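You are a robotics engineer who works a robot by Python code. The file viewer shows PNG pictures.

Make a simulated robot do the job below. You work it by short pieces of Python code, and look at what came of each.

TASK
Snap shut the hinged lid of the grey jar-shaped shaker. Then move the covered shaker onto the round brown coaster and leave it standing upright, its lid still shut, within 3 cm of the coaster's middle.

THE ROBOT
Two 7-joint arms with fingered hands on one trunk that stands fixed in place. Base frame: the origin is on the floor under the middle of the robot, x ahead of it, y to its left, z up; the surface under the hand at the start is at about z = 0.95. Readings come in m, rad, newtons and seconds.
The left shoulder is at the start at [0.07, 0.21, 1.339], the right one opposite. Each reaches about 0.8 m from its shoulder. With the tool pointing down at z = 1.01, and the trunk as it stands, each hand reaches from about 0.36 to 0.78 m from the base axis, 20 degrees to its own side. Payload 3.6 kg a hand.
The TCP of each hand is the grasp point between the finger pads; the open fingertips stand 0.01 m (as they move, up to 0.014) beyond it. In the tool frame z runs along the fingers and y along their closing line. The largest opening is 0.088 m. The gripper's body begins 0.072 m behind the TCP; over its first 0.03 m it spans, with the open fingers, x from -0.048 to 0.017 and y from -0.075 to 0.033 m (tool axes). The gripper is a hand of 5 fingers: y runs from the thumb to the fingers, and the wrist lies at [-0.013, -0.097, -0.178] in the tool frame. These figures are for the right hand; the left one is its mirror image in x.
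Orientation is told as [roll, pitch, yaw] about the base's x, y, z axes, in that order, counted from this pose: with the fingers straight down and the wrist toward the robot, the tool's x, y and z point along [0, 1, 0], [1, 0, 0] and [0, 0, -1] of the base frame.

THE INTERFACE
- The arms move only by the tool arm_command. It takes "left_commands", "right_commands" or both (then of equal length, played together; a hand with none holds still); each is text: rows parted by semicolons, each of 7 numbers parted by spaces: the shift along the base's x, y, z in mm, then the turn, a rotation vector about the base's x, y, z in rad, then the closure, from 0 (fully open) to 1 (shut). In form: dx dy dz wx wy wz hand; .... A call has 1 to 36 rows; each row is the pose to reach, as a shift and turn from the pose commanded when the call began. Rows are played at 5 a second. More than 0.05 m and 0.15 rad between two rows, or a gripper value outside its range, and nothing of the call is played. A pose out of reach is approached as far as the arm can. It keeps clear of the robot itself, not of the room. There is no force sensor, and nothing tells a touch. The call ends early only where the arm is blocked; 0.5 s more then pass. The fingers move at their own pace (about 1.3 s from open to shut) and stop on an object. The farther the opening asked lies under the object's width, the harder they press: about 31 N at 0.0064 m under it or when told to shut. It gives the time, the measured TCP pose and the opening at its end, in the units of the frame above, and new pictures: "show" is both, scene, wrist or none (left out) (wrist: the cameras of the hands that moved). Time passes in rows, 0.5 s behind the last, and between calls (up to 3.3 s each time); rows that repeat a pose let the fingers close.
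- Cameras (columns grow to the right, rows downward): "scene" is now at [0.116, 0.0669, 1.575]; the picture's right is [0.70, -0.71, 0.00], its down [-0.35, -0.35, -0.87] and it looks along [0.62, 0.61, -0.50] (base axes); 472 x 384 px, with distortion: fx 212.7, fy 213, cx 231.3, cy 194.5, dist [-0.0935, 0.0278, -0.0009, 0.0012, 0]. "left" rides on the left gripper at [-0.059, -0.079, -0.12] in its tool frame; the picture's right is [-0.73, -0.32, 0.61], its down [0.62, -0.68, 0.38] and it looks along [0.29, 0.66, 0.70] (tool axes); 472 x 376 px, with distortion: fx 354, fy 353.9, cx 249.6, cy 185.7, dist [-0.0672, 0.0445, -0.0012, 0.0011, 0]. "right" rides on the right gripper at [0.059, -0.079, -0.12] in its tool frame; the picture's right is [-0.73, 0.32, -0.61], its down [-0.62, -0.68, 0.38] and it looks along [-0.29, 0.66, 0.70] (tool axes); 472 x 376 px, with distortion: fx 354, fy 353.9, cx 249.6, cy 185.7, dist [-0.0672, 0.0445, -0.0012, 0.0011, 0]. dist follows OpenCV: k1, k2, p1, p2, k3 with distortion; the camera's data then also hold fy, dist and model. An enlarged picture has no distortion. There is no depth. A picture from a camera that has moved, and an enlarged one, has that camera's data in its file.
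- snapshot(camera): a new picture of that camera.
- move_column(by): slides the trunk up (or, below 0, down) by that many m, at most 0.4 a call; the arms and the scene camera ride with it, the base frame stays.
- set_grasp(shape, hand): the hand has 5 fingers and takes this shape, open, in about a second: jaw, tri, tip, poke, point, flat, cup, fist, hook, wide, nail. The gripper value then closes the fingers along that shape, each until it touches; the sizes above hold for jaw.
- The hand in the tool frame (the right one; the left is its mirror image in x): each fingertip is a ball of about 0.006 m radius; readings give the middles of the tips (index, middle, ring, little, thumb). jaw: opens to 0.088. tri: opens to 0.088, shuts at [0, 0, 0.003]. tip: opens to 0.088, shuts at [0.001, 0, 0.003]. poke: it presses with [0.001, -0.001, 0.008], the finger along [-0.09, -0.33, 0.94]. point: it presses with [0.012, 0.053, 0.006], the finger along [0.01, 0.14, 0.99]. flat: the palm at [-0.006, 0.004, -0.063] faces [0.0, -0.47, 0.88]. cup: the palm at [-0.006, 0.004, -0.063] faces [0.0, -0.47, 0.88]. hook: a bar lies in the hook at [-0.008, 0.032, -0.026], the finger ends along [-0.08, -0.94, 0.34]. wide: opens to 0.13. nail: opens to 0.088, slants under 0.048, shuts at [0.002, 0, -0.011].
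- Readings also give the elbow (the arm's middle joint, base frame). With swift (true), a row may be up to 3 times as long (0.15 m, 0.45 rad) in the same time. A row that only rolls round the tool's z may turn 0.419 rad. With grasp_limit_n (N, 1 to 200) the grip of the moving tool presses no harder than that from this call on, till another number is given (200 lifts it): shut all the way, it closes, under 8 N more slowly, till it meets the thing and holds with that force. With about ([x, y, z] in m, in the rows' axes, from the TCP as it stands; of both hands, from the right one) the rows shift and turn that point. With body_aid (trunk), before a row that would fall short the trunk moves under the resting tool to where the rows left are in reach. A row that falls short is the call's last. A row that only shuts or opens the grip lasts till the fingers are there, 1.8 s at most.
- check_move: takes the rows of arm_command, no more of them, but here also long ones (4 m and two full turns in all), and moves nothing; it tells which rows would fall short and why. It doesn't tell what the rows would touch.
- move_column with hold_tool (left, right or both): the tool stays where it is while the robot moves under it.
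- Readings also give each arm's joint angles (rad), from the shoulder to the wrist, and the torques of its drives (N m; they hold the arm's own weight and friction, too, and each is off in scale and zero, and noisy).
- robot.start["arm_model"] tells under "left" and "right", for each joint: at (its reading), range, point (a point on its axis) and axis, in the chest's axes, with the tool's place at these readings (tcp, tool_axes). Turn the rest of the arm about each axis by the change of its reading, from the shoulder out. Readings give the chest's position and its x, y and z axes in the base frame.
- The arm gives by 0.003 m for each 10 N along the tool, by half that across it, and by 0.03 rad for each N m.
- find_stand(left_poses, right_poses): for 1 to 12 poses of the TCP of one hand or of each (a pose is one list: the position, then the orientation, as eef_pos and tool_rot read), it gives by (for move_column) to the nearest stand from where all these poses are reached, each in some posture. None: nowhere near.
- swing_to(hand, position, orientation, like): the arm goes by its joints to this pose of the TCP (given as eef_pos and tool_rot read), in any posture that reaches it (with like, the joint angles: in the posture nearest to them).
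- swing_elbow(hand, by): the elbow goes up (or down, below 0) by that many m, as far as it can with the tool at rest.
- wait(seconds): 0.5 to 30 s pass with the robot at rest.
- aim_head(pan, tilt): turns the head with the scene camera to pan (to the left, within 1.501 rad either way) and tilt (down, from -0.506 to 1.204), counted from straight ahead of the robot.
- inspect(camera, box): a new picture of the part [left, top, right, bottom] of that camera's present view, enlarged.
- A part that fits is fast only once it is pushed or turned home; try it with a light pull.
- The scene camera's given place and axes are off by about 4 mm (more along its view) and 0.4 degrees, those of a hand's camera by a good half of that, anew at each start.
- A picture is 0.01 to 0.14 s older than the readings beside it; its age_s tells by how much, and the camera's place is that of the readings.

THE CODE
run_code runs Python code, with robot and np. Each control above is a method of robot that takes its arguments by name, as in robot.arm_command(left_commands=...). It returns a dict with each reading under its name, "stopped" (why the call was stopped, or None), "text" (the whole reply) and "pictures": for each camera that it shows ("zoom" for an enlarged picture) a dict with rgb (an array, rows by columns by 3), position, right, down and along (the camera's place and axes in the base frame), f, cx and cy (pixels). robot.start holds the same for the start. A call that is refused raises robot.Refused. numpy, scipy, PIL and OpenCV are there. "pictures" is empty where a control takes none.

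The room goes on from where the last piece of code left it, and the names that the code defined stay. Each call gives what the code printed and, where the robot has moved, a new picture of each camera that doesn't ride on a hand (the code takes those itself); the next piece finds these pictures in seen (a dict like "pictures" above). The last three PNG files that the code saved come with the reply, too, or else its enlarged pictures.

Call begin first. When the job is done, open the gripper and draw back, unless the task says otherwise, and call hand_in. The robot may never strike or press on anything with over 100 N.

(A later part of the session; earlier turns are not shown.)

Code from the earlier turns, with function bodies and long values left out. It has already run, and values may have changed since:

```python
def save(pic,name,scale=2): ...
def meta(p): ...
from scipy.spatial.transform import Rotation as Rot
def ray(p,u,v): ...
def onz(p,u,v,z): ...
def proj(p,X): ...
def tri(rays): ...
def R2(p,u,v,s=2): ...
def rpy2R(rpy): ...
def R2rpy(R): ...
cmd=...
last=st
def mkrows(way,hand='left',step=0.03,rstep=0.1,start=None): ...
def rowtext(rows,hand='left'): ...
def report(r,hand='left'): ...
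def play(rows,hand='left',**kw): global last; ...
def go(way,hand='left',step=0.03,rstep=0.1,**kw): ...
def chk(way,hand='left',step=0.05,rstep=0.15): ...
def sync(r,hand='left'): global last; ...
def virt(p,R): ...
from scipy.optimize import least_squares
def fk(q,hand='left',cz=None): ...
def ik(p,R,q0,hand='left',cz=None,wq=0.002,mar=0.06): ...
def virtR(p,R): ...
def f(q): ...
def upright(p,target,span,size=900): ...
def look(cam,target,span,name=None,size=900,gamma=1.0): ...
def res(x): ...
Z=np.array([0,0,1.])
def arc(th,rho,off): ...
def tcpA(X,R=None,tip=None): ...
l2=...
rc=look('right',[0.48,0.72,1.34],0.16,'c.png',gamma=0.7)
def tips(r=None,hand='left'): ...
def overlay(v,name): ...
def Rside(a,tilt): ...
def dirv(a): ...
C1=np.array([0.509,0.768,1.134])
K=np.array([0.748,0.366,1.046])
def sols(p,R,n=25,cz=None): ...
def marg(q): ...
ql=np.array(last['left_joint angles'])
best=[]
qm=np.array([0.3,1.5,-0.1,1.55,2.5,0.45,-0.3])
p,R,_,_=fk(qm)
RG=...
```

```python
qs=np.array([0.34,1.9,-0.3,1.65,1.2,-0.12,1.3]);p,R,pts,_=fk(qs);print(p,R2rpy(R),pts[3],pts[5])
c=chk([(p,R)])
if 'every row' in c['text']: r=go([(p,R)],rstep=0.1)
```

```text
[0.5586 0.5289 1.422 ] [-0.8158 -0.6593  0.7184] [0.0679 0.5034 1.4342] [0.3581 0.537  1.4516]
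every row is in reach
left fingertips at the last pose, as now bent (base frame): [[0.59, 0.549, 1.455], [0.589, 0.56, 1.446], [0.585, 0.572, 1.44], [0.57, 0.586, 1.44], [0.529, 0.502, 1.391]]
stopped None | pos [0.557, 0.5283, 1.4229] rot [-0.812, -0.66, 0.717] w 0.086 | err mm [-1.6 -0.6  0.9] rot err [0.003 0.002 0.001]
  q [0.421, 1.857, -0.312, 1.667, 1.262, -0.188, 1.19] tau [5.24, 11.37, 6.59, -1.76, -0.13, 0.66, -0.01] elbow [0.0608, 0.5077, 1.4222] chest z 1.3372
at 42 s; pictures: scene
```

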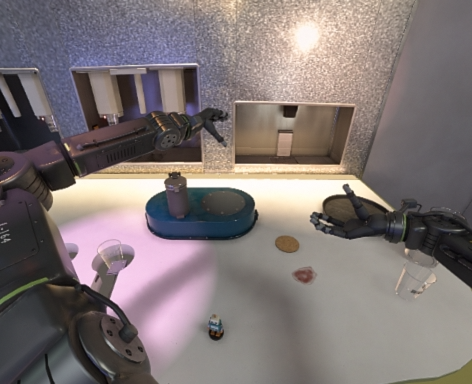

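```python
ql=np.array(last['left_joint angles'])
for qm in ([0.3,1.5,-0.1,1.55,2.5,0.45,-0.3],[0.38,1.75,-0.3,1.6,2.3,0.35,0.1]):
    qm=np.array(qm);p,R,_,_=fk(qm)
    try:
        r=robot.swing_to(hand='left',position=[float(x) for x in p],orientation=[float(x) for x in R2rpy(R)],like=[float(x) for x in qm])
        sync(r);report(r);break
    except robot.Refused as e: print('refused',e)
ar=np.radians(35);RG=Rside(ar,0.14)
chk([(np.array([0.45,0.68,1.33]),Rside(np.radians(25),0.14)),(C1-0.12*dirv(ar)+0.11*Z,RG),(C1-0.12*dirv(ar),RG),(C1,RG),(C1+0.05*Z,RG),(np.array([0.65,0.58,1.18]),Rside(ar-0.35,0.14)),(K+0.1*Z,Rside(ar-0.68,0.14)),(K,Rside(ar-0.68,0.14))],step=0.1,rstep=0.3);
```

```text
refused it found no way there; nothing moved
stopped None | pos [0.5642, 0.5631, 1.4755] rot [-1.345, -0.902, 1.21] w 0.086 | err mm [0. 0. 0.] rot err [0. 0. 0.]
  q [-0.093, 2.3, -0.464, 1.616, 2.274, 0.84, 0.799] tau [5.78, 11.27, 4.7, -4.0, 0.13, 0.65, -0.1] elbow [0.1101, 0.4483, 1.5304] chest z 1.3394
left hand would fall short: row 2, 3, 4, 5, 6, 7, 8, 9, 10, 11, 12, 13, 14, 15, 16, 17 (row 2: joint 5 at its end (1 is at the shoulder); short by 0.003 m and 0.017 rad; another posture of the arm reaches the last pose; with body_aid the robot looks for a place from which the rows are in reach)
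left fingertips at the last pose, as now bent (base frame): [[0.754, 0.415, 1.052], [0.753, 0.416, 1.038], [0.748, 0.416, 1.025], [0.73, 0.415, 1.014], [0.745, 0.316, 1.047]]
at 44 s; pictures: scene
```

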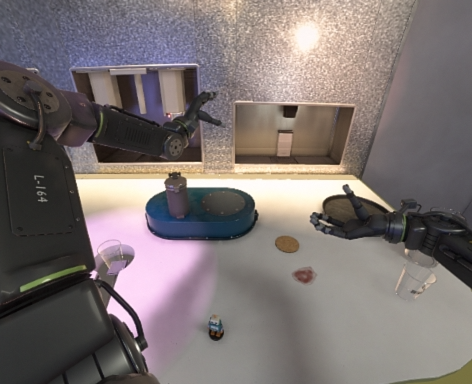

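```python
r=robot.swing_elbow(hand='left',by=-0.28);print(r['text'][:300]);sync(r);report(r)
def fullchk():
    return chk([(np.array([0.47,0.69,1.33]),Rside(np.radians(25),0.14)),(C1-0.12*dirv(ar)+0.11*Z,RG),(C1-0.12*dirv(ar),RG),(C1,RG),(C1+0.05*Z,RG),(np.array([0.65,0.58,1.18]),Rside(ar-0.35,0.14)),(K+0.1*Z,Rside(ar-0.68,0.14)),(K,Rside(ar-0.68,0.14))],step=0.1,rstep=0.3)
fullchk();
```

```text
clock: 45.5
left_eef_pos: [0.5645, 0.5628, 1.476]
left_tool_rot: [-1.345, -0.902, 1.208]
left_gripper_width: 0.086
left_shape: jaw
left_fingertips: [[-0.0057, 0.0496, 0.0019], [0.0093, 0.0503, 0.0024], [0.0225, 0.0505, -0.0004], [0.0355, 0.0481, -0.0163], [0.0002, -0.0506, 0.0012]]
left_joint angles
stopped None | pos [0.5645, 0.5628, 1.476] rot [-1.345, -0.902, 1.208] w 0.086 | err mm [0. 0. 0.] rot err [0. 0. 0.]
  q [0.756, 1.651, -0.548, 1.611, 2.512, 0.267, -0.234] tau [5.81, 9.36, 6.59, -0.18, -0.05, 0.43, -0.09] elbow [0.0818, 0.5201, 1.3556] chest z 1.3346
left hand would fall short: row 2, 3, 4, 5, 6, 7, 8, 9, 10, 11, 12, 13, 14, 15, 16, 17, 18 (row 2: joint 5 at its end (1 is at the shoulder); short by 0.005 m and 0.035 rad; another posture of the arm reaches the last pose; with body_aid the robot looks for a place from which the rows are in reach)
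left fingertips at the last pose, as now bent (base frame): [[0.754, 0.416, 1.052], [0.753, 0.416, 1.038], [0.748, 0.416, 1.024], [0.73, 0.415, 1.013], [0.745, 0.316, 1.047]]
at 46 s; pictures: scene
```

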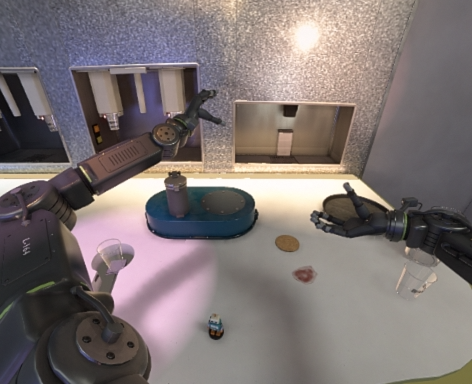

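```python
ql=np.array(last['left_joint angles'])
for qm in ([0.6,0.8,0.3,1.5,2.3,0.6,-0.8],[0.7,0.9,0.1,1.4,2.3,0.5,-0.6],[0.7,1.0,0.0,1.3,2.3,0.4,-0.5]):
    qm=np.array(qm);path=np.array([fk(ql+(qm-ql)*t)[0] for t in np.linspace(0,1,11)])
    dev=np.linalg.norm(path-(path[0]+np.linspace(0,1,11)[:,None]*(path[-1]-path[0])),axis=1).max()
    p,R,pts,_=fk(qm);print(qm,'tcp',p,'z',R[:,2],'x',R[:,0],'dev',dev,'minz',path[:,2].min(),'elbow',pts[3],'wrist',pts[5])
r=robot.swing_elbow(hand='left',by=-0.15);print(r['text'][-200:]);sync(r);report(r)
```

```text
[ 0.6  0.8  0.3  1.5  2.3  0.6 -0.8] tcp [0.5394 0.6647 1.4579] z [0.8904 0.365  0.2721] x [ 0.0467  0.5213 -0.8521] dev 0.0835941196373251 minz 1.457915907806815 elbow [0.2129 0.4366 1.1785] wrist [0.4256 0.5317 1.3555]
[ 0.7  0.9  0.1  1.4  2.3  0.5 -0.6] tcp [0.5819 0.6358 1.48  ] z [0.9356 0.1842 0.3012] x [ 0.1538  0.5552 -0.8173] dev 0.05311750378676586 minz 1.478336010036975 elbow [0.2163 0.4527 1.2086] wrist [0.4483 0.5315 1.3686]
[ 0.7  1.   0.   1.3  2.3  0.4 -0.5] tcp [0.5973 0.6488 1.4598] z [0.9697 0.1171 0.2144] x [ 0.1061  0.5886 -0.8014] dev 0.04132926925242084 minz 1.459784719510892 elbow [0.2019 0.4687 1.2261] wrist [0.4476 0.5579 1.3575]
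 1.333]
trunk travel left (down, up): [-0.87, 0.07]
chest position: [0.0038, 0.0037, 1.3178]
chest axes: [[1.0, 0.0, -0.0029], [0.0, 1.0, -0.0021], [0.0029, 0.0021, 1.0]]
head pan, tilt: [0.782, 0.52]
stopped None | pos [0.5646, 0.5629, 1.4759] rot [-1.344, -0.902, 1.208] w 0.086 | err mm [0. 0. 0.] rot err [0. 0. 0.]
  q [0.881, 1.614, -0.588, 1.595, 2.77, 0.222, -0.532] tau [6.0, 8.18, 6.8, -0.08, -0.06, 0.29, -0.09] elbow [0.0869, 0.5164, 1.3338] chest z 1.3178
at 48 s; pictures: scene
```

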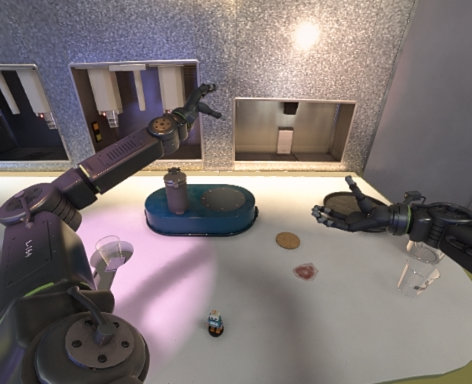

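```python
for qm in ([0.6,0.8,0.3,1.5,2.3,0.6,-0.8],[0.7,0.9,0.1,1.4,2.3,0.5,-0.6],[0.6,0.6,0.4,1.5,2.2,0.7,-0.9]):
    qm=np.array(qm);p,R,_,_=fk(qm)
    try:
        r=robot.swing_to(hand='left',position=[float(x) for x in p],orientation=[float(x) for x in R2rpy(R)],like=[float(x) for x in qm])
        sync(r);report(r);break
    except robot.Refused as e: print('refused',e)
fullchk();
```

```text
stopped None | pos [0.5386, 0.6666, 1.4409] rot [-1.878, -0.464, 2.104] w 0.086 | err mm [0. 0. 0.] rot err [0. 0. 0.]
  q [2.101, 0.136, 2.094, 1.511, 0.632, -1.025, -1.489] tau [12.28, -4.2, -4.95, -3.3, 0.1, -0.66, -0.02] elbow [0.3369, 0.2761, 1.4591] chest z 1.3181
every row is in reach
left fingertips at the last pose, as now bent (base frame): [[0.755, 0.415, 1.051], [0.754, 0.415, 1.037], [0.749, 0.416, 1.023], [0.731, 0.415, 1.013], [0.746, 0.316, 1.046]]
at 53 s; pictures: scene
```

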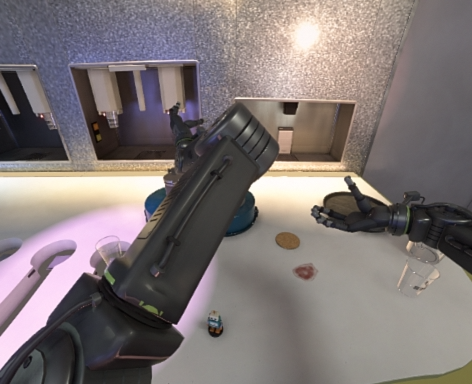

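```python
r=robot.swing_elbow(hand='left',by=-0.2);sync(r);report(r)
r=robot.set_grasp(shape='wide',hand='left');last=r;print(r['left_fingertips'],r['left_gripper_width'])
fullchk();
look('right',[0.5,0.72,1.28],0.5,'a.png',gamma=0.7);
```

```text
stopped None | pos [0.539, 0.6661, 1.4411] rot [-1.877, -0.464, 2.102] w 0.086 | err mm [0. 0. 0.] rot err [0. 0. 0.]
  q [1.606, 0.009, 1.531, 1.51, 0.819, -0.649, -0.941] tau [12.33, -0.02, -6.81, -0.48, 0.38, -0.36, -0.1] elbow [0.3774, 0.2418, 1.3279] chest z 1.3162
[[-0.0043, 0.0708, -0.0121], [0.0091, 0.069, -0.0102], [0.0234, 0.0686, -0.0107], [0.0373, 0.061, -0.0261], [0.0003, -0.0697, -0.0132]] 0.128
every row is in reach
left fingertips at the last pose, as now bent (base frame): [[0.742, 0.438, 1.052], [0.742, 0.436, 1.038], [0.739, 0.435, 1.025], [0.721, 0.429, 1.013], [0.732, 0.297, 1.048]]
at 55 s; pictures: scene, a.png
```

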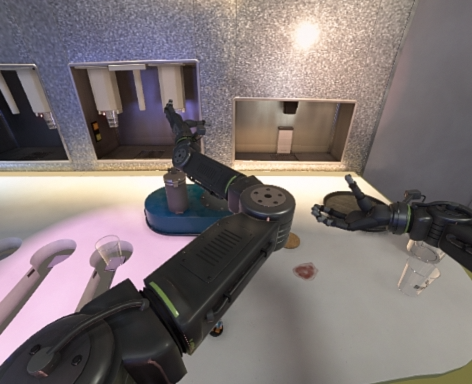

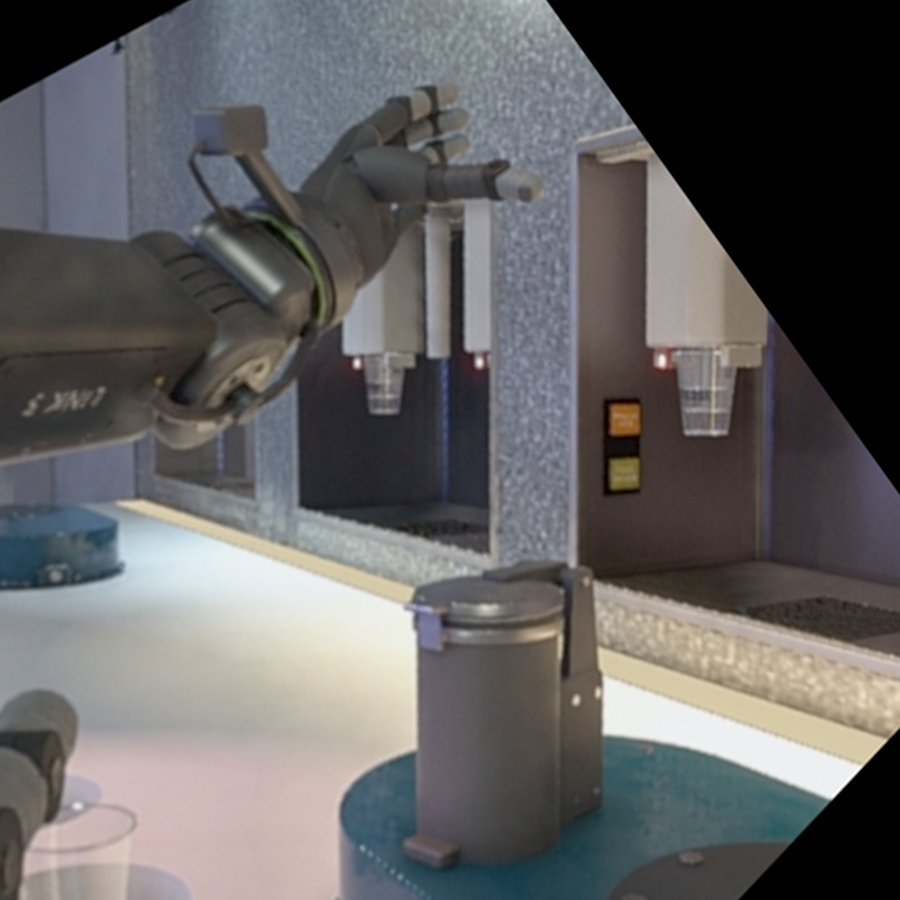

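```python
pR,RR,_=cmd['right']
pR2=np.array([0.62,0.06,1.30]);RR2=Rot.from_rotvec([0,0,-0.03]).as_matrix()@RR
print(proj(virtR(pR2,RR2),np.array([C1,K])))
c=chk([(pR2,RR2)],'right')
if 'every row' in c['text']: go([(pR2,RR2)],'right')
r=go([(np.array([0.47,0.69,1.35]),Rside(np.radians(30),0.14)),(C1-0.12*dirv(ar)+0.11*Z,RG)],step=0.025,rstep=0.08)
l3=robot.snapshot(camera='left')['pictures']['left'];save(l3,'a.png')
look('right',[0.47,0.72,1.2],0.4,'b.png',gamma=0.7);
```

```text
[[155.0407 131.9891]
 [151.2438 -62.281 ]]
every row is in reach
right fingertips at the last pose, as now bent (base frame): [[0.617, 0.082, 1.257], [0.603, 0.081, 1.257], [0.59, 0.075, 1.256], [0.58, 0.057, 1.251], [0.626, 0.035, 1.343]]
stopped None | pos [0.6199, 0.0567, 1.2985] rot [-3.046, 1.075, 1.883] w 0.0878 | err mm [-0.1 -3.3 -1.5] rot err [-0.001  0.004  0.005]
  q [1.574, 0.225, -1.649, 0.696, -0.082, 1.332, -1.541] tau [18.55, -0.32, 2.77, -0.01, 0.6, 0.02, 0.0] elbow [0.3751, -0.249, 1.3123] chest z 1.3162
stopped None | pos [0.4111, 0.6993, 1.2427] rot [-1.432, 0.001, 2.179] w 0.129 | err mm [ 0.4  0.1 -1.3] rot err [-0.    -0.002 -0.003]
  q [1.883, 0.089, 1.997, 1.888, 0.314, -0.698, -0.775] tau [10.4, -1.59, -6.22, -1.77, 0.34, -0.39, -0.12] elbow [0.3633, 0.2598, 1.3984] chest z 1.3154
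at 61 s; pictures: scene, a.png, b.png
```

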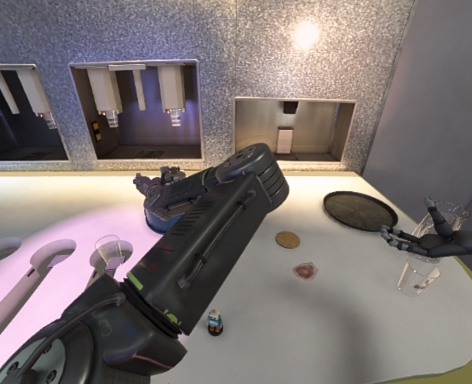

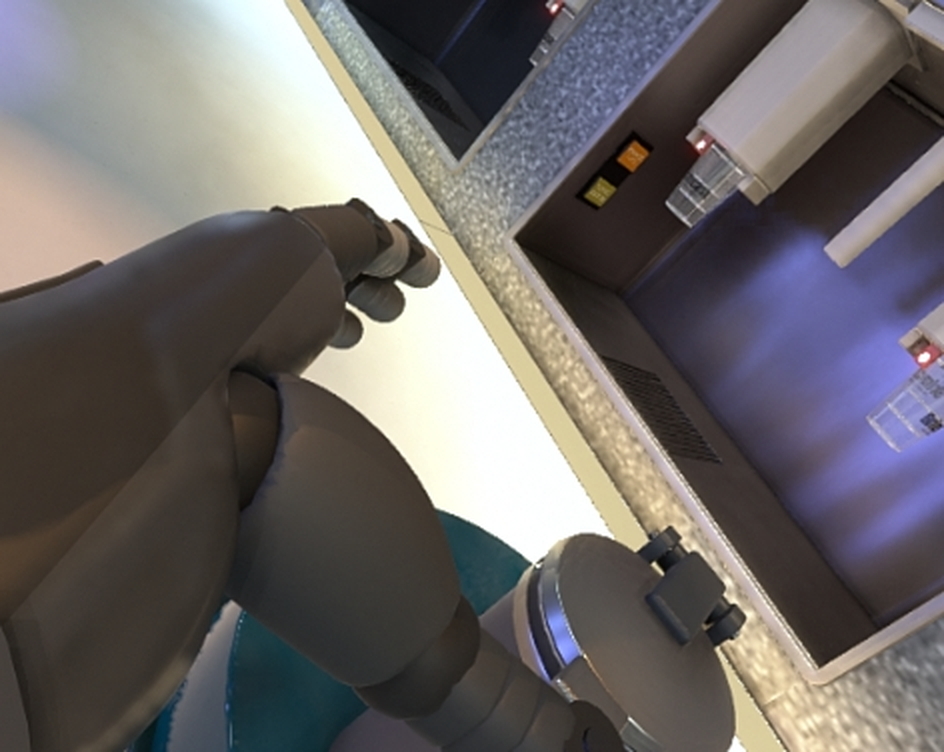

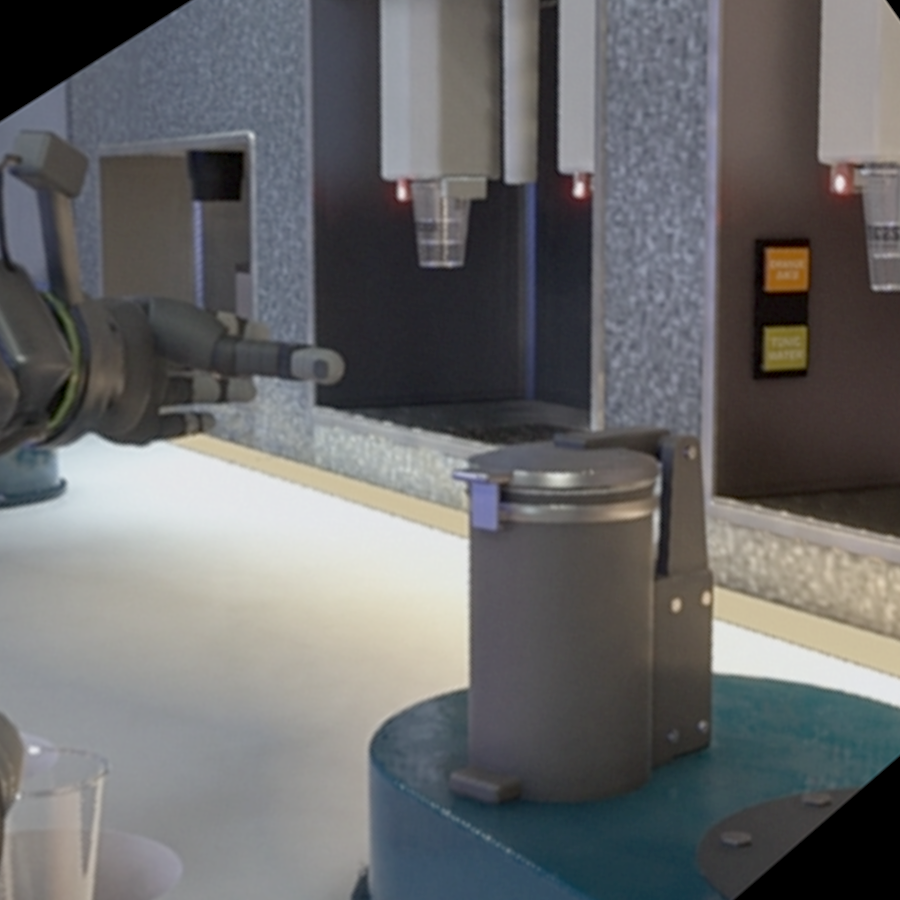

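```python
for g in (0.2,0.33,0.45,0.0):
    r=robot.arm_command(left_commands='0 0 0 0 0 0 %f; 0 0 0 0 0 0 %f'%(g,g));last=r
    print(g,r['left_gripper_width'],r['left_fingertips'])
    if g==0.33:
        save(robot.snapshot(camera='left')['pictures']['left'],'c.png')
r=go([(C1-0.12*dirv(ar),RG)],step=0.02)
l4=look('left',[0.509,0.768,1.13],0.22,'a.png',gamma=0.7)
r4=look('right',[0.509,0.768,1.13],0.22,'b.png',gamma=0.7);
```

```text
0.2 0.1022 [[-0.0047, 0.0569, -0.0021], [0.0093, 0.058, -0.0015], [0.0226, 0.0584, -0.0048], [0.0355, 0.0545, -0.0223], [0.0005, -0.0569, -0.0031]]
0.33 0.0824 [[-0.0052, 0.0478, 0.0022], [0.009, 0.0503, 0.0026], [0.0233, 0.0498, 0.0006], [0.0356, 0.0479, -0.0163], [-0.0002, -0.0473, 0.0012]]
0.45 0.0712 [[-0.0046, 0.0413, 0.0031], [0.0089, 0.042, 0.0035], [0.0226, 0.0426, 0.0001], [0.0355, 0.0428, -0.0125], [0.0004, -0.0429, 0.0034]]
0.0 0.1298 [[-0.0057, 0.0696, -0.0119], [0.0089, 0.0705, -0.0109], [0.0229, 0.0711, -0.0144], [0.0375, 0.0665, -0.0321], [-0.0004, -0.0711, -0.013]]
stopped None | pos [0.4111, 0.6992, 1.1334] rot [-1.432, 0.001, 2.179] w 0.1298 | err mm [ 0.4  0.  -0.6] rot err [-0.    -0.002 -0.003]
  q [1.606, 0.136, 2.136, 1.761, 0.581, -0.761, -0.808] tau [11.14, 0.33, -5.76, -0.04, 0.34, -0.54, -0.12] elbow [0.3723, 0.2763, 1.3056] chest z 1.3109
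at 68 s; pictures: scene, c.png, a.png, b.png
```

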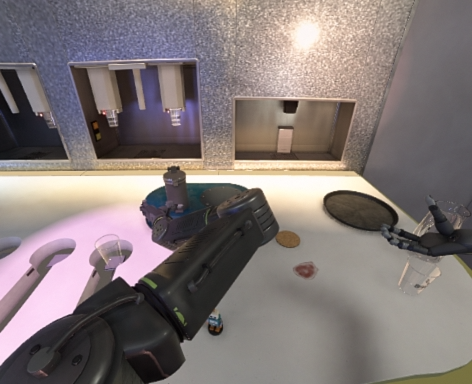

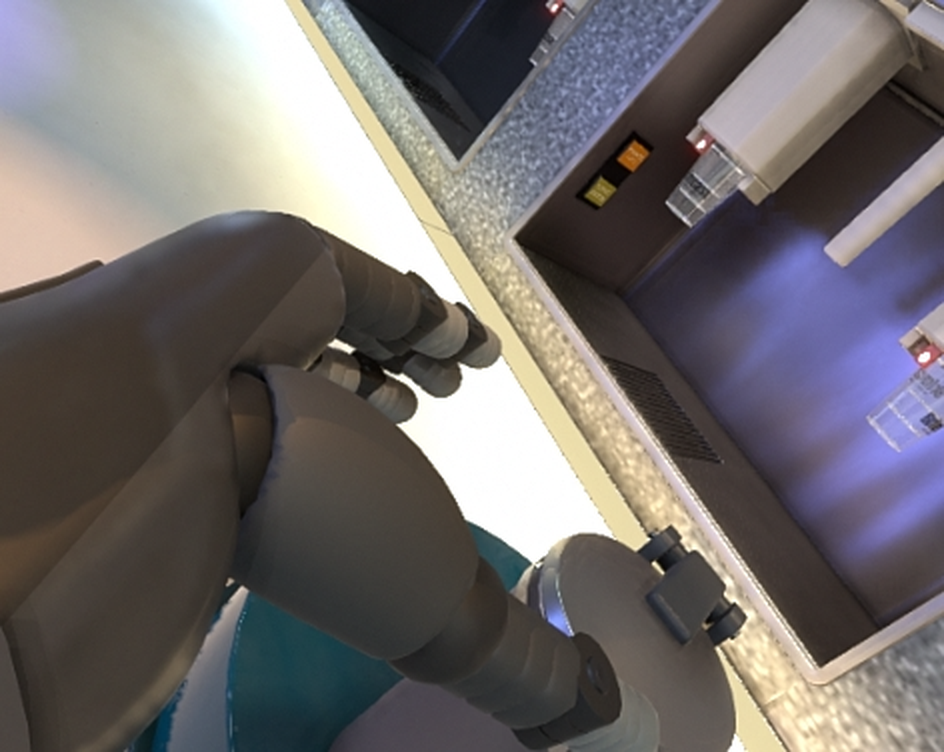

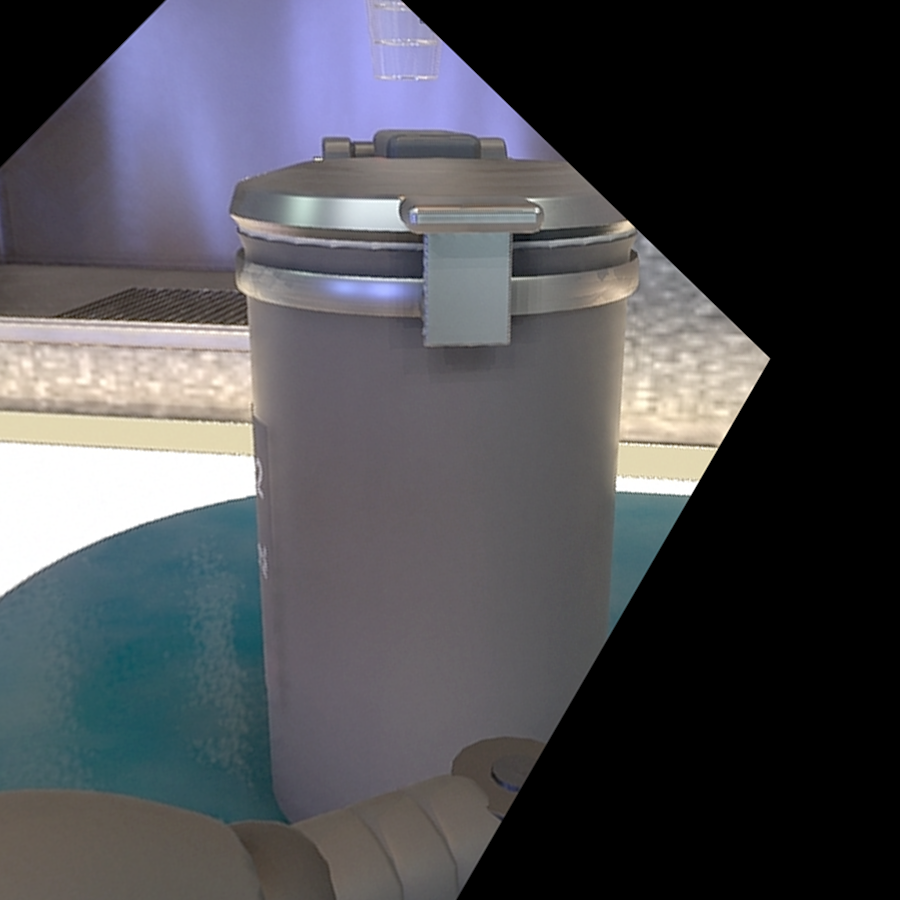

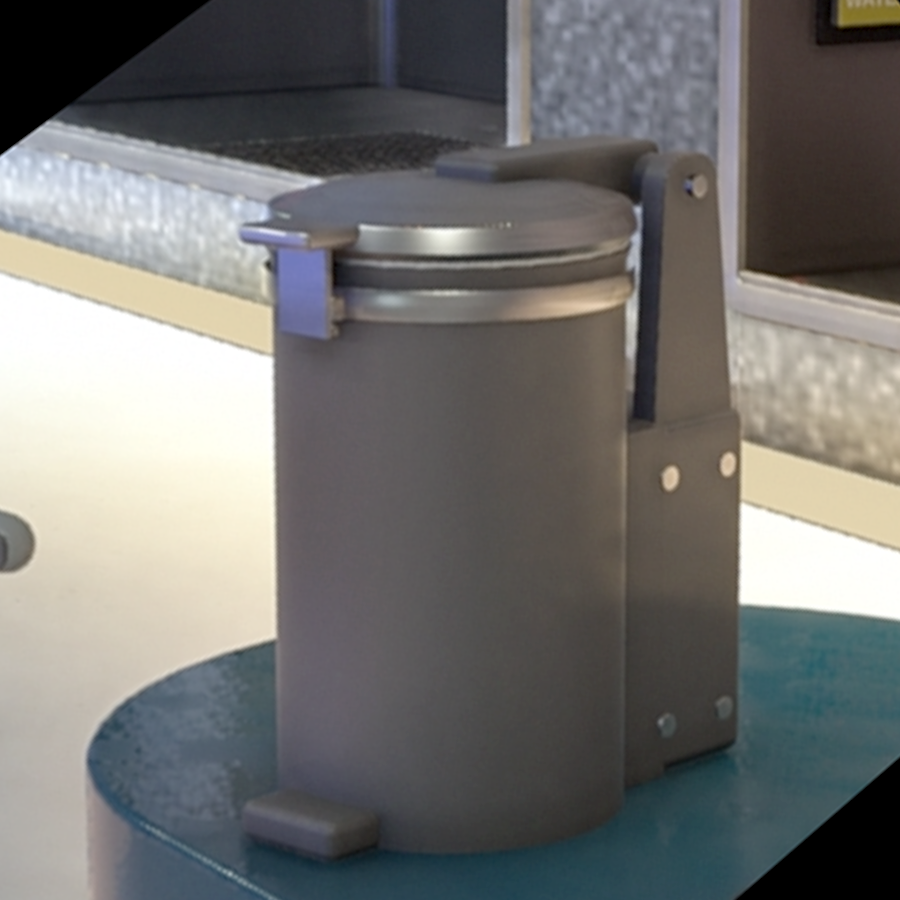

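```python
def fitcyl(obs,x0):
    def f(x):
        o=[]
        for p,u,v in obs:
            a,d=ray(p,u,v);n=np.array([-d[1],d[0]]);n/=np.linalg.norm(n)
            o.append(abs(n@(x[:2]-a[:2]))-x[2])
        return np.array(o)*1000
    s=least_squares(f,x0);return s.x,s.fun
x,e=fitcyl([(l4,252,400),(l4,622,400),(l4,264,620),(l4,609,620),(r4,276,450),(r4,627,420),(r4,279,750),(r4,623,750)],[0.509,0.768,0.043]);print(x,e)
Cs=x[:2].copy();rad=x[2]
# base height from the lowest outline point in the right view
o,d=ray(r4,450,852);h=np.linalg.norm(Cs-o[:2])-(rad-0.002);print('base z',o[2]+d[2]*h/np.linalg.norm(d[:2]))
o,d=ray(r4,450,322);h=np.linalg.norm(Cs-o[:2])-rad-0.001;print('band bottom right',o[2]+d[2]*h/np.linalg.norm(d[:2]))
o,d=ray(l4,420,317);h=np.linalg.norm(Cs-o[:2])-rad-0.001;print('band bottom left',o[2]+d[2]*h/np.linalg.norm(d[:2]))
print(tri([ray(l4,425,347),ray(r4,280,332)]),tri([ray(l4,510,345),ray(r4,326,338)]))
print(tips(),proj(r4,tips()))
```

```text
[0.5083 0.7722 0.0437] [ 0.6042  0.81    0.8668  0.4123 -0.8047 -0.4647 -0.8035 -0.6202]
base z 1.039354776906456
band bottom right 1.1685147280145356
band bottom left 1.1705886842051154
(array([0.4769, 0.7316, 1.165 ]), [0.0010174671491379377, 0.0010174671491385095]) (array([0.4905, 0.7228, 1.1654]), [0.0008050504388484388, 0.0008050504388481719])
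[[0.3623 0.75   1.1406]
 [0.361  0.7502 1.126 ]
 [0.3562 0.7476 1.1126]
 [0.3428 0.7326 1.1006]
 [0.4412 0.6335 1.1357]] [[-141.72    393.9588]
 [-144.6137  451.1306]
 [-164.7413  504.759 ]
 [-237.5895  562.2414]
 [  -7.3364  533.3819]]
at 68 s; pictures: none, as the robot has not moved
```

```python
ps=np.array([0.4616,0.6757,1.3532]);Rs=rpy2R([-0.001,-0.496,1.042])
def atx(p,u,v,x):
    o,d=ray(p,u,v);o=Rs.T@(o-ps);d=Rs.T@d;return o+d*(x-o[0])/d[0]
off=np.array([10,-3])
for n,(u,v),x in (('thumb tip',(76,520),0),('thumb IP disc',(90,403),-0.009),('thumb IP ctr',(65,405),0),('thumb mid',(55,300),0),('thumb MCP',(52,225),0),('idx tip',(492,246),-0.005),('idx DIP',(476,190),-0.012),('idx PIP',(412,100),-0.014)):
    print(n,atx(rc,u-off[0],v-off[1],x))
for n,a,c in (('thumbIP',(600,680),(90,403)),('idxDIP',(474,327),(476,190)),('idxPIP',(432,297),(412,100))):
    X,e=tri([R2(l2,*a),ray(rc,c[0]-10,c[1]+3)]);print(n,Rs.T@(X-ps),e)
```

```text
thumb tip [ 0.     -0.0515  0.0016]
thumb IP disc [-0.009  -0.0466 -0.0167]
thumb IP ctr [ 0.     -0.0447 -0.0156]
thumb mid [ 0.     -0.0386 -0.0312]
thumb MCP [-0.     -0.0335 -0.0419]
idx tip [-0.005   0.0493  0.0019]
idx DIP [-0.012   0.0439 -0.011 ]
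idx PIP [-0.014   0.0355 -0.0315]
thumbIP [-0.0098 -0.0469 -0.017 ] [0.00021067017930058267, 0.00021067017930060888]
idxDIP [-0.0137  0.0413 -0.0112] [0.000915389986345761, 0.0009153899863457493]
idxPIP [-0.0168  0.0328 -0.0323] [0.00012697773212887674, 0.00012697773212934753]
at 68 s; pictures: none, as the robot has not moved
```

```python
G=np.array([Cs[0],Cs[1],1.129])+0.003*dirv(ar)
r=go([(G-0.10*dirv(ar),RG),(G-0.04*dirv(ar),RG)],step=0.012)
l5=robot.snapshot(camera='left')['pictures']['left'];save(l5,'c.png')
r=go([(G,RG)],step=0.006)
l6=robot.snapshot(camera='left')['pictures']['left'];save(l6,'a.png')
r5=look('right',[0.509,0.768,1.13],0.22,'b.png',gamma=0.7);
```

```text
stopped None | pos [0.4795, 0.7514, 1.1291] rot [-1.432, 0.001, 2.179] w 0.1298 | err mm [1.5 0.4 0.1] rot err [-0.    -0.002 -0.003]
  q [1.48, 0.244, 2.058, 1.325, 0.777, -0.476, -0.979] tau [11.25, 1.38, -5.94, -0.84, 0.2, -0.53, -0.07] elbow [0.3613, 0.3084, 1.2747] chest z 1.3143
stopped None | pos [0.5116, 0.7737, 1.1288] rot [-1.43, 0.001, 2.179] w 0.1298 | err mm [ 0.9 -0.2 -0.2] rot err [-0.001  0.    -0.003]
  q [1.407, 0.305, 1.97, 1.094, 0.983, -0.318, -1.126] tau [12.37, 1.5, -5.61, -0.17, 0.05, -0.64, -0.05] elbow [0.3487, 0.3279, 1.2538] chest z 1.3092
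at 73 s; pictures: scene, c.png, a.png, b.png
```

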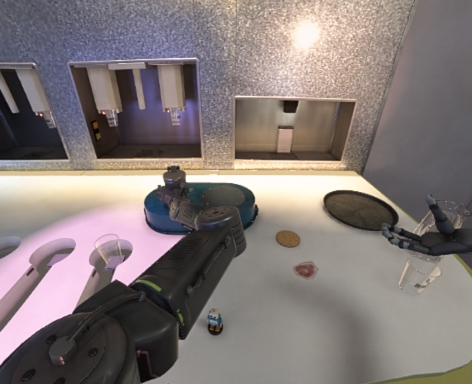

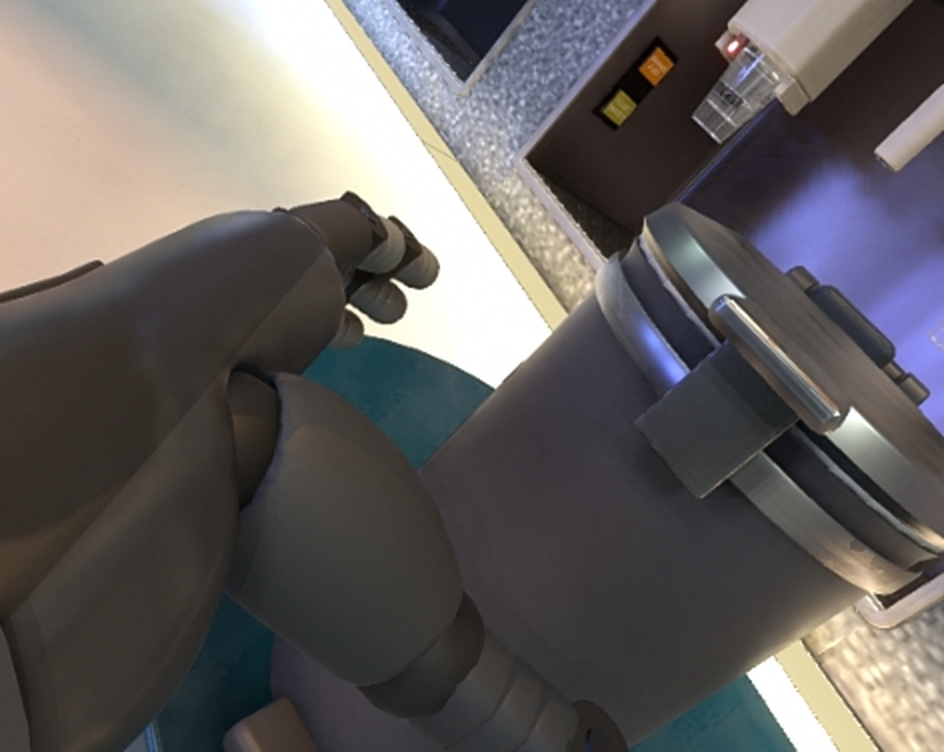

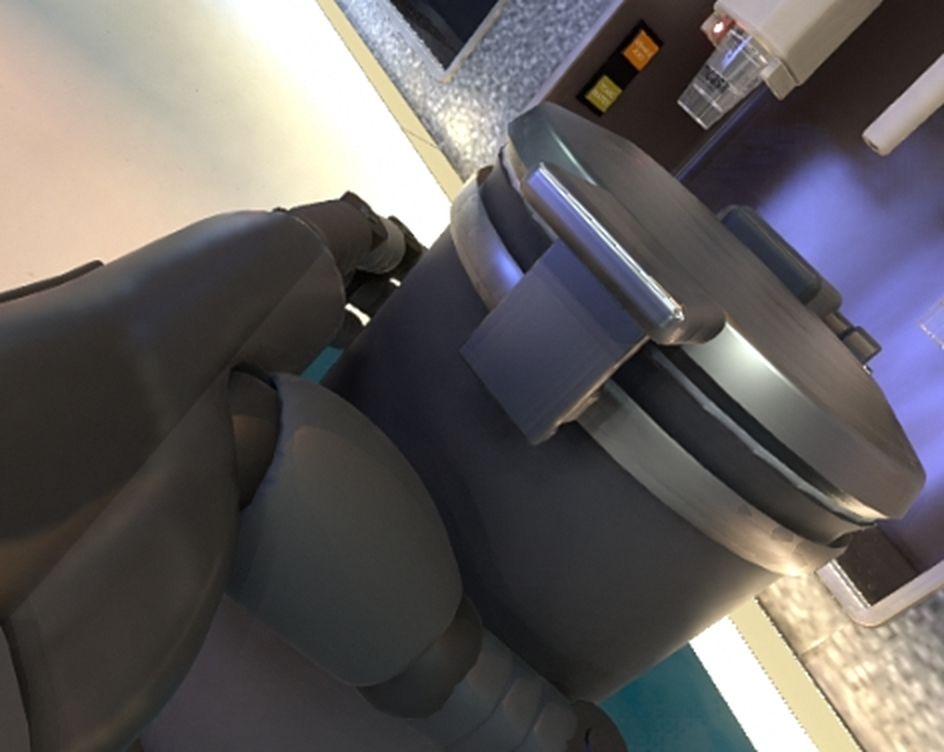

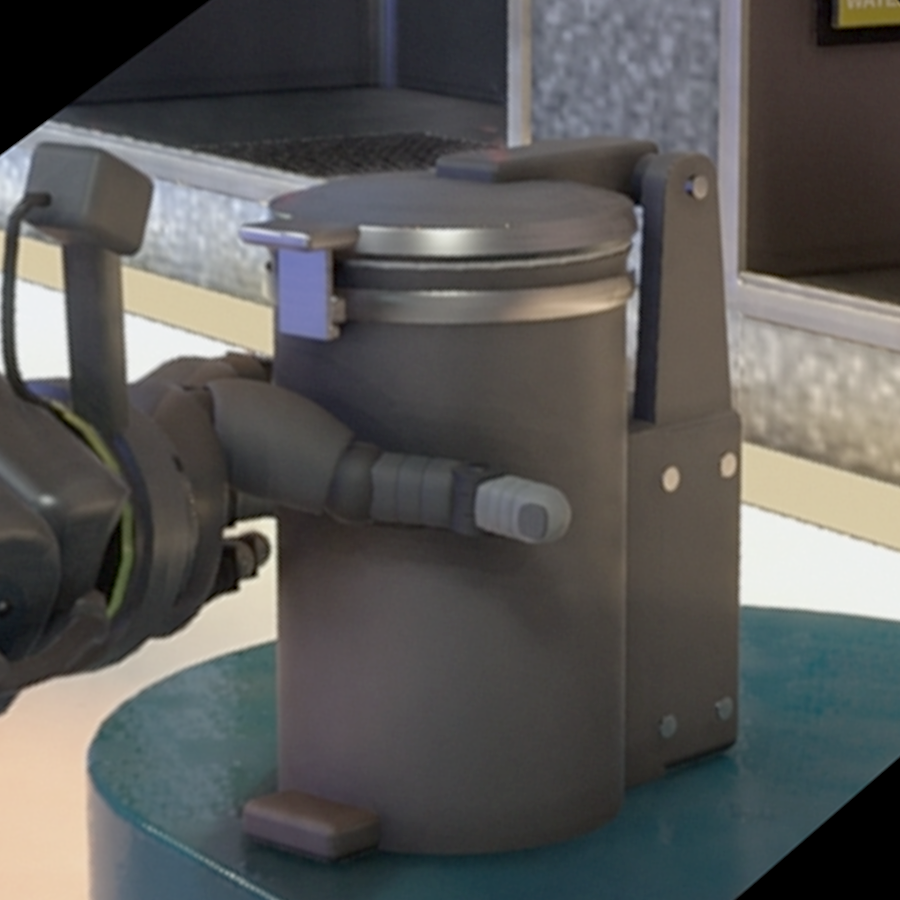

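```python
r=go([(None,None,0.1),(None,None,0.2),(None,None,1.0),(None,None,1.0)],grasp_limit_n=7)
print(r['left_fingertips'])
l7=robot.snapshot(camera='left')['pictures']['left'];save(l7,'a.png')
r6=look('right',[0.509,0.768,1.13],0.22,'b.png',gamma=0.7);
```

```text
stopped None | pos [0.5114, 0.7735, 1.129] rot [-1.431, -0.004, 2.178] w 0.0966 | err mm [ 0.7 -0.4  0. ] rot err [ 0.003  0.002 -0.004]
  q [1.407, 0.304, 1.97, 1.096, 0.986, -0.318, -1.127] tau [12.04, 1.33, -6.1, -0.71, 0.29, -0.68, 0.01] elbow [0.3487, 0.3279, 1.2538] chest z 1.3092
[[-0.005, 0.0518, -0.0006], [0.0086, 0.0517, 0.0014], [0.023, 0.0504, -0.0002], [0.0362, 0.0473, -0.016], [-0.0004, -0.0506, 0.0003]]
at 76 s; pictures: scene, a.png, b.png
```

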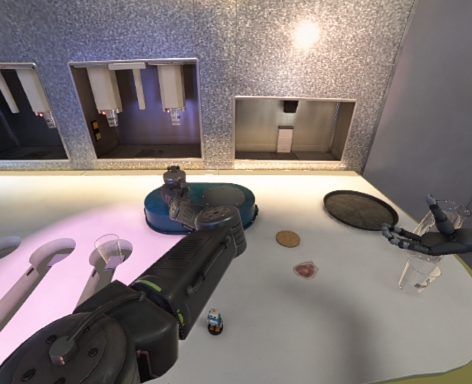

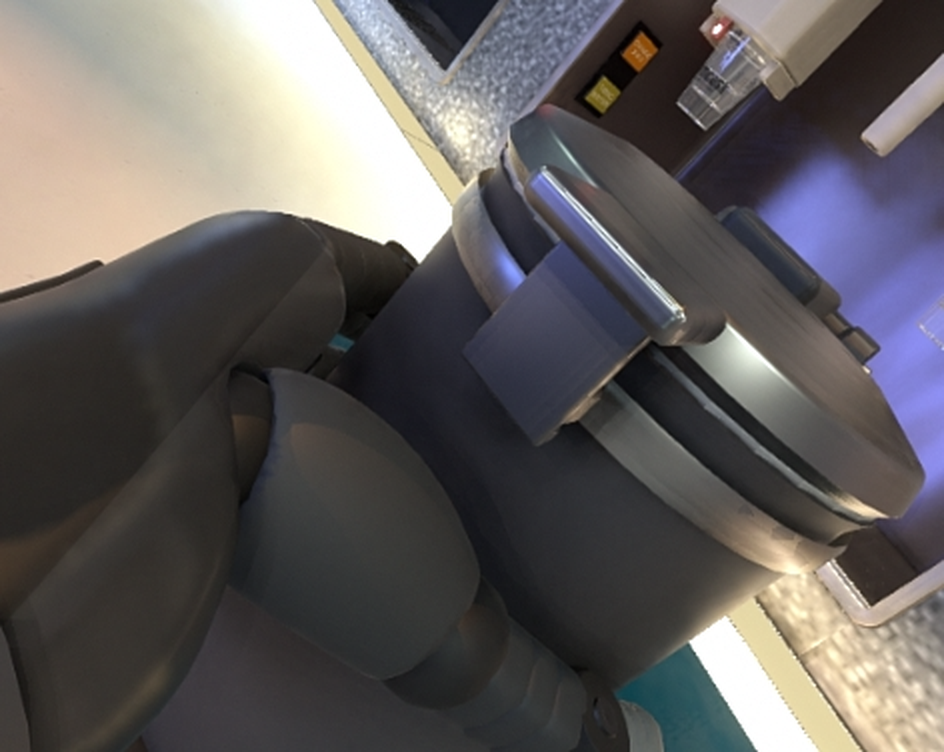

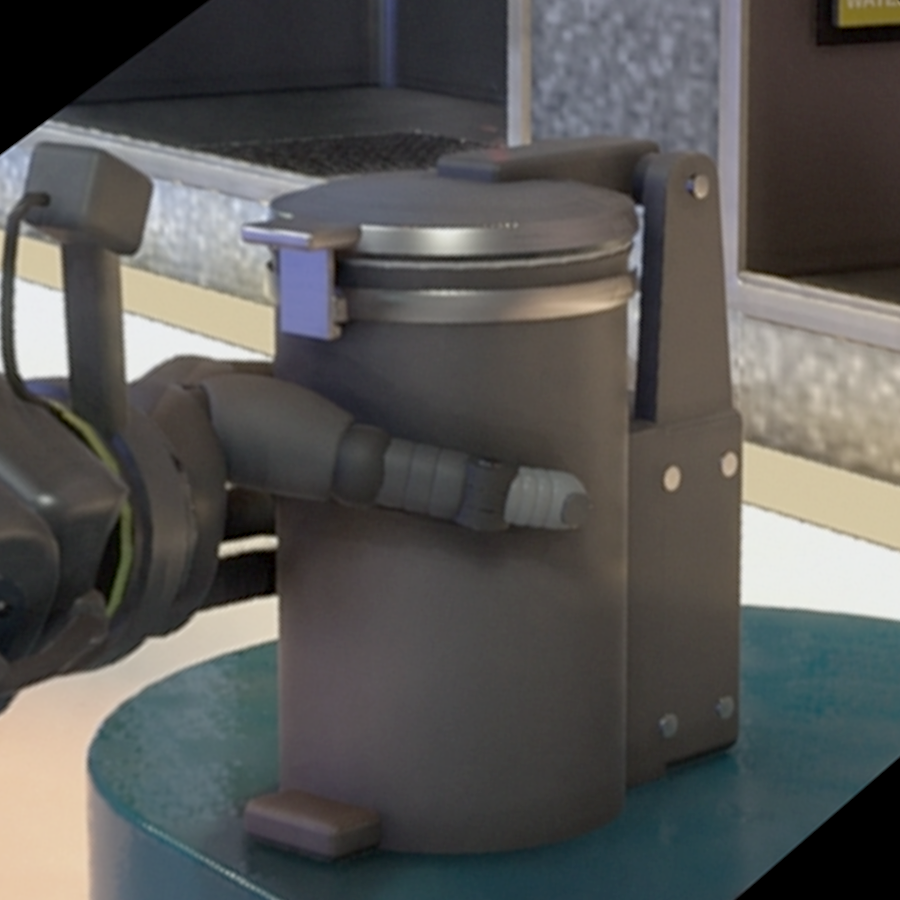

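```python
r=go([(None,None,1.0)]*4,grasp_limit_n=22)
print(r['left_fingertips'])
l8=robot.snapshot(camera='left')['pictures']['left'];save(l8,'a.png')
r7=look('right',[0.509,0.768,1.13],0.22,'b.png',gamma=0.7);
```

```text
stopped None | pos [0.5095, 0.7745, 1.1298] rot [-1.432, 0.0, 2.178] w 0.0914 | err mm [-1.2  0.6  0.8] rot err [ 0.001 -0.001 -0.004]
  q [1.407, 0.305, 1.97, 1.096, 0.986, -0.318, -1.127] tau [11.95, 1.49, -5.92, -0.75, 0.15, -0.71, -0.03] elbow [0.3487, 0.3279, 1.2538] chest z 1.3092
[[-0.0053, 0.0512, 0.0012], [0.0095, 0.0473, 0.0024], [0.0237, 0.0472, 0.0004], [0.0359, 0.0496, -0.0177], [0.0001, -0.0488, 0.0006]]
at 78 s; pictures: scene, a.png, b.png
```

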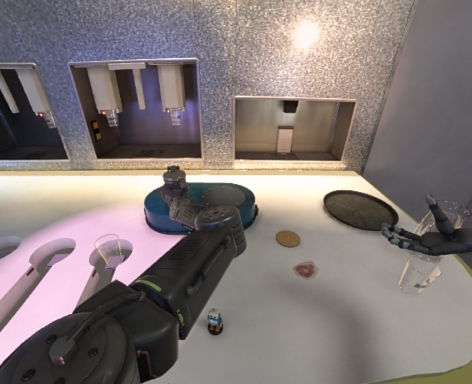

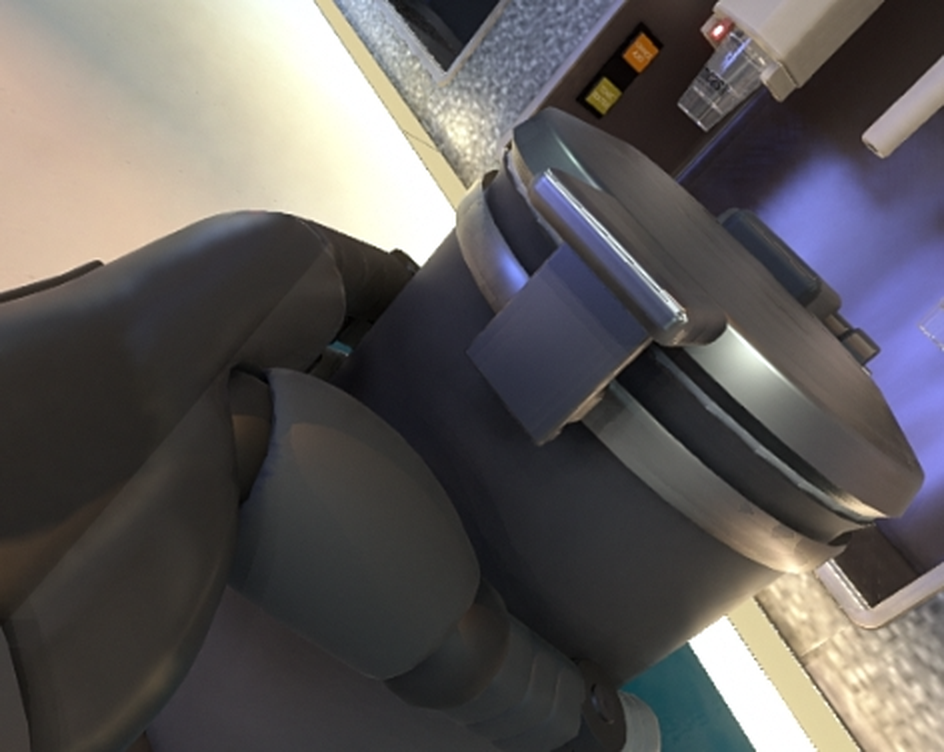

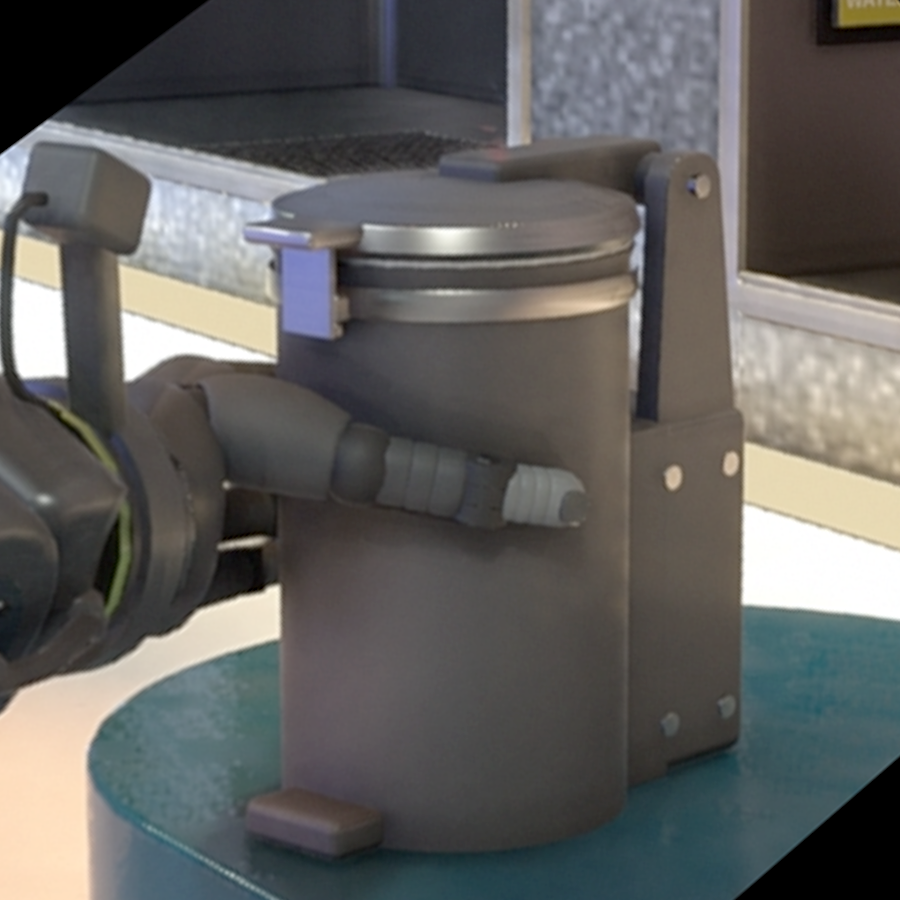

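```python
tau0=np.array(last['left_joint torques'])
r=go([(G+0.015*Z,RG)],step=0.003)
robot.wait(seconds=1.0)
print(r['left_fingertips'])
l9=robot.snapshot(camera='left')['pictures']['left'];save(l9,'a.png')
r8=look('right',[0.509,0.768,1.13],0.22,'b.png',gamma=0.7);
```

```text
stopped None | pos [0.5106, 0.7739, 1.1453] rot [-1.426, 0.003, 2.178] w 0.0819 | err mm [-0.1 -0.   1.3] rot err [-0.005  0.002 -0.004]
  q [1.468, 0.298, 1.981, 1.14, 0.888, -0.326, -1.086] tau [14.33, 0.95, -7.54, -0.93, 0.41, -1.52, 0.09] elbow [0.3545, 0.3258, 1.2669] chest z 1.3088
[[-0.0038, 0.0523, 0.001], [0.0101, 0.0485, 0.0031], [0.0238, 0.0475, -0.0001], [0.0367, 0.0491, -0.0167], [-0.0005, -0.0466, 0.0021]]
at 81 s; pictures: scene, a.png, b.png
```

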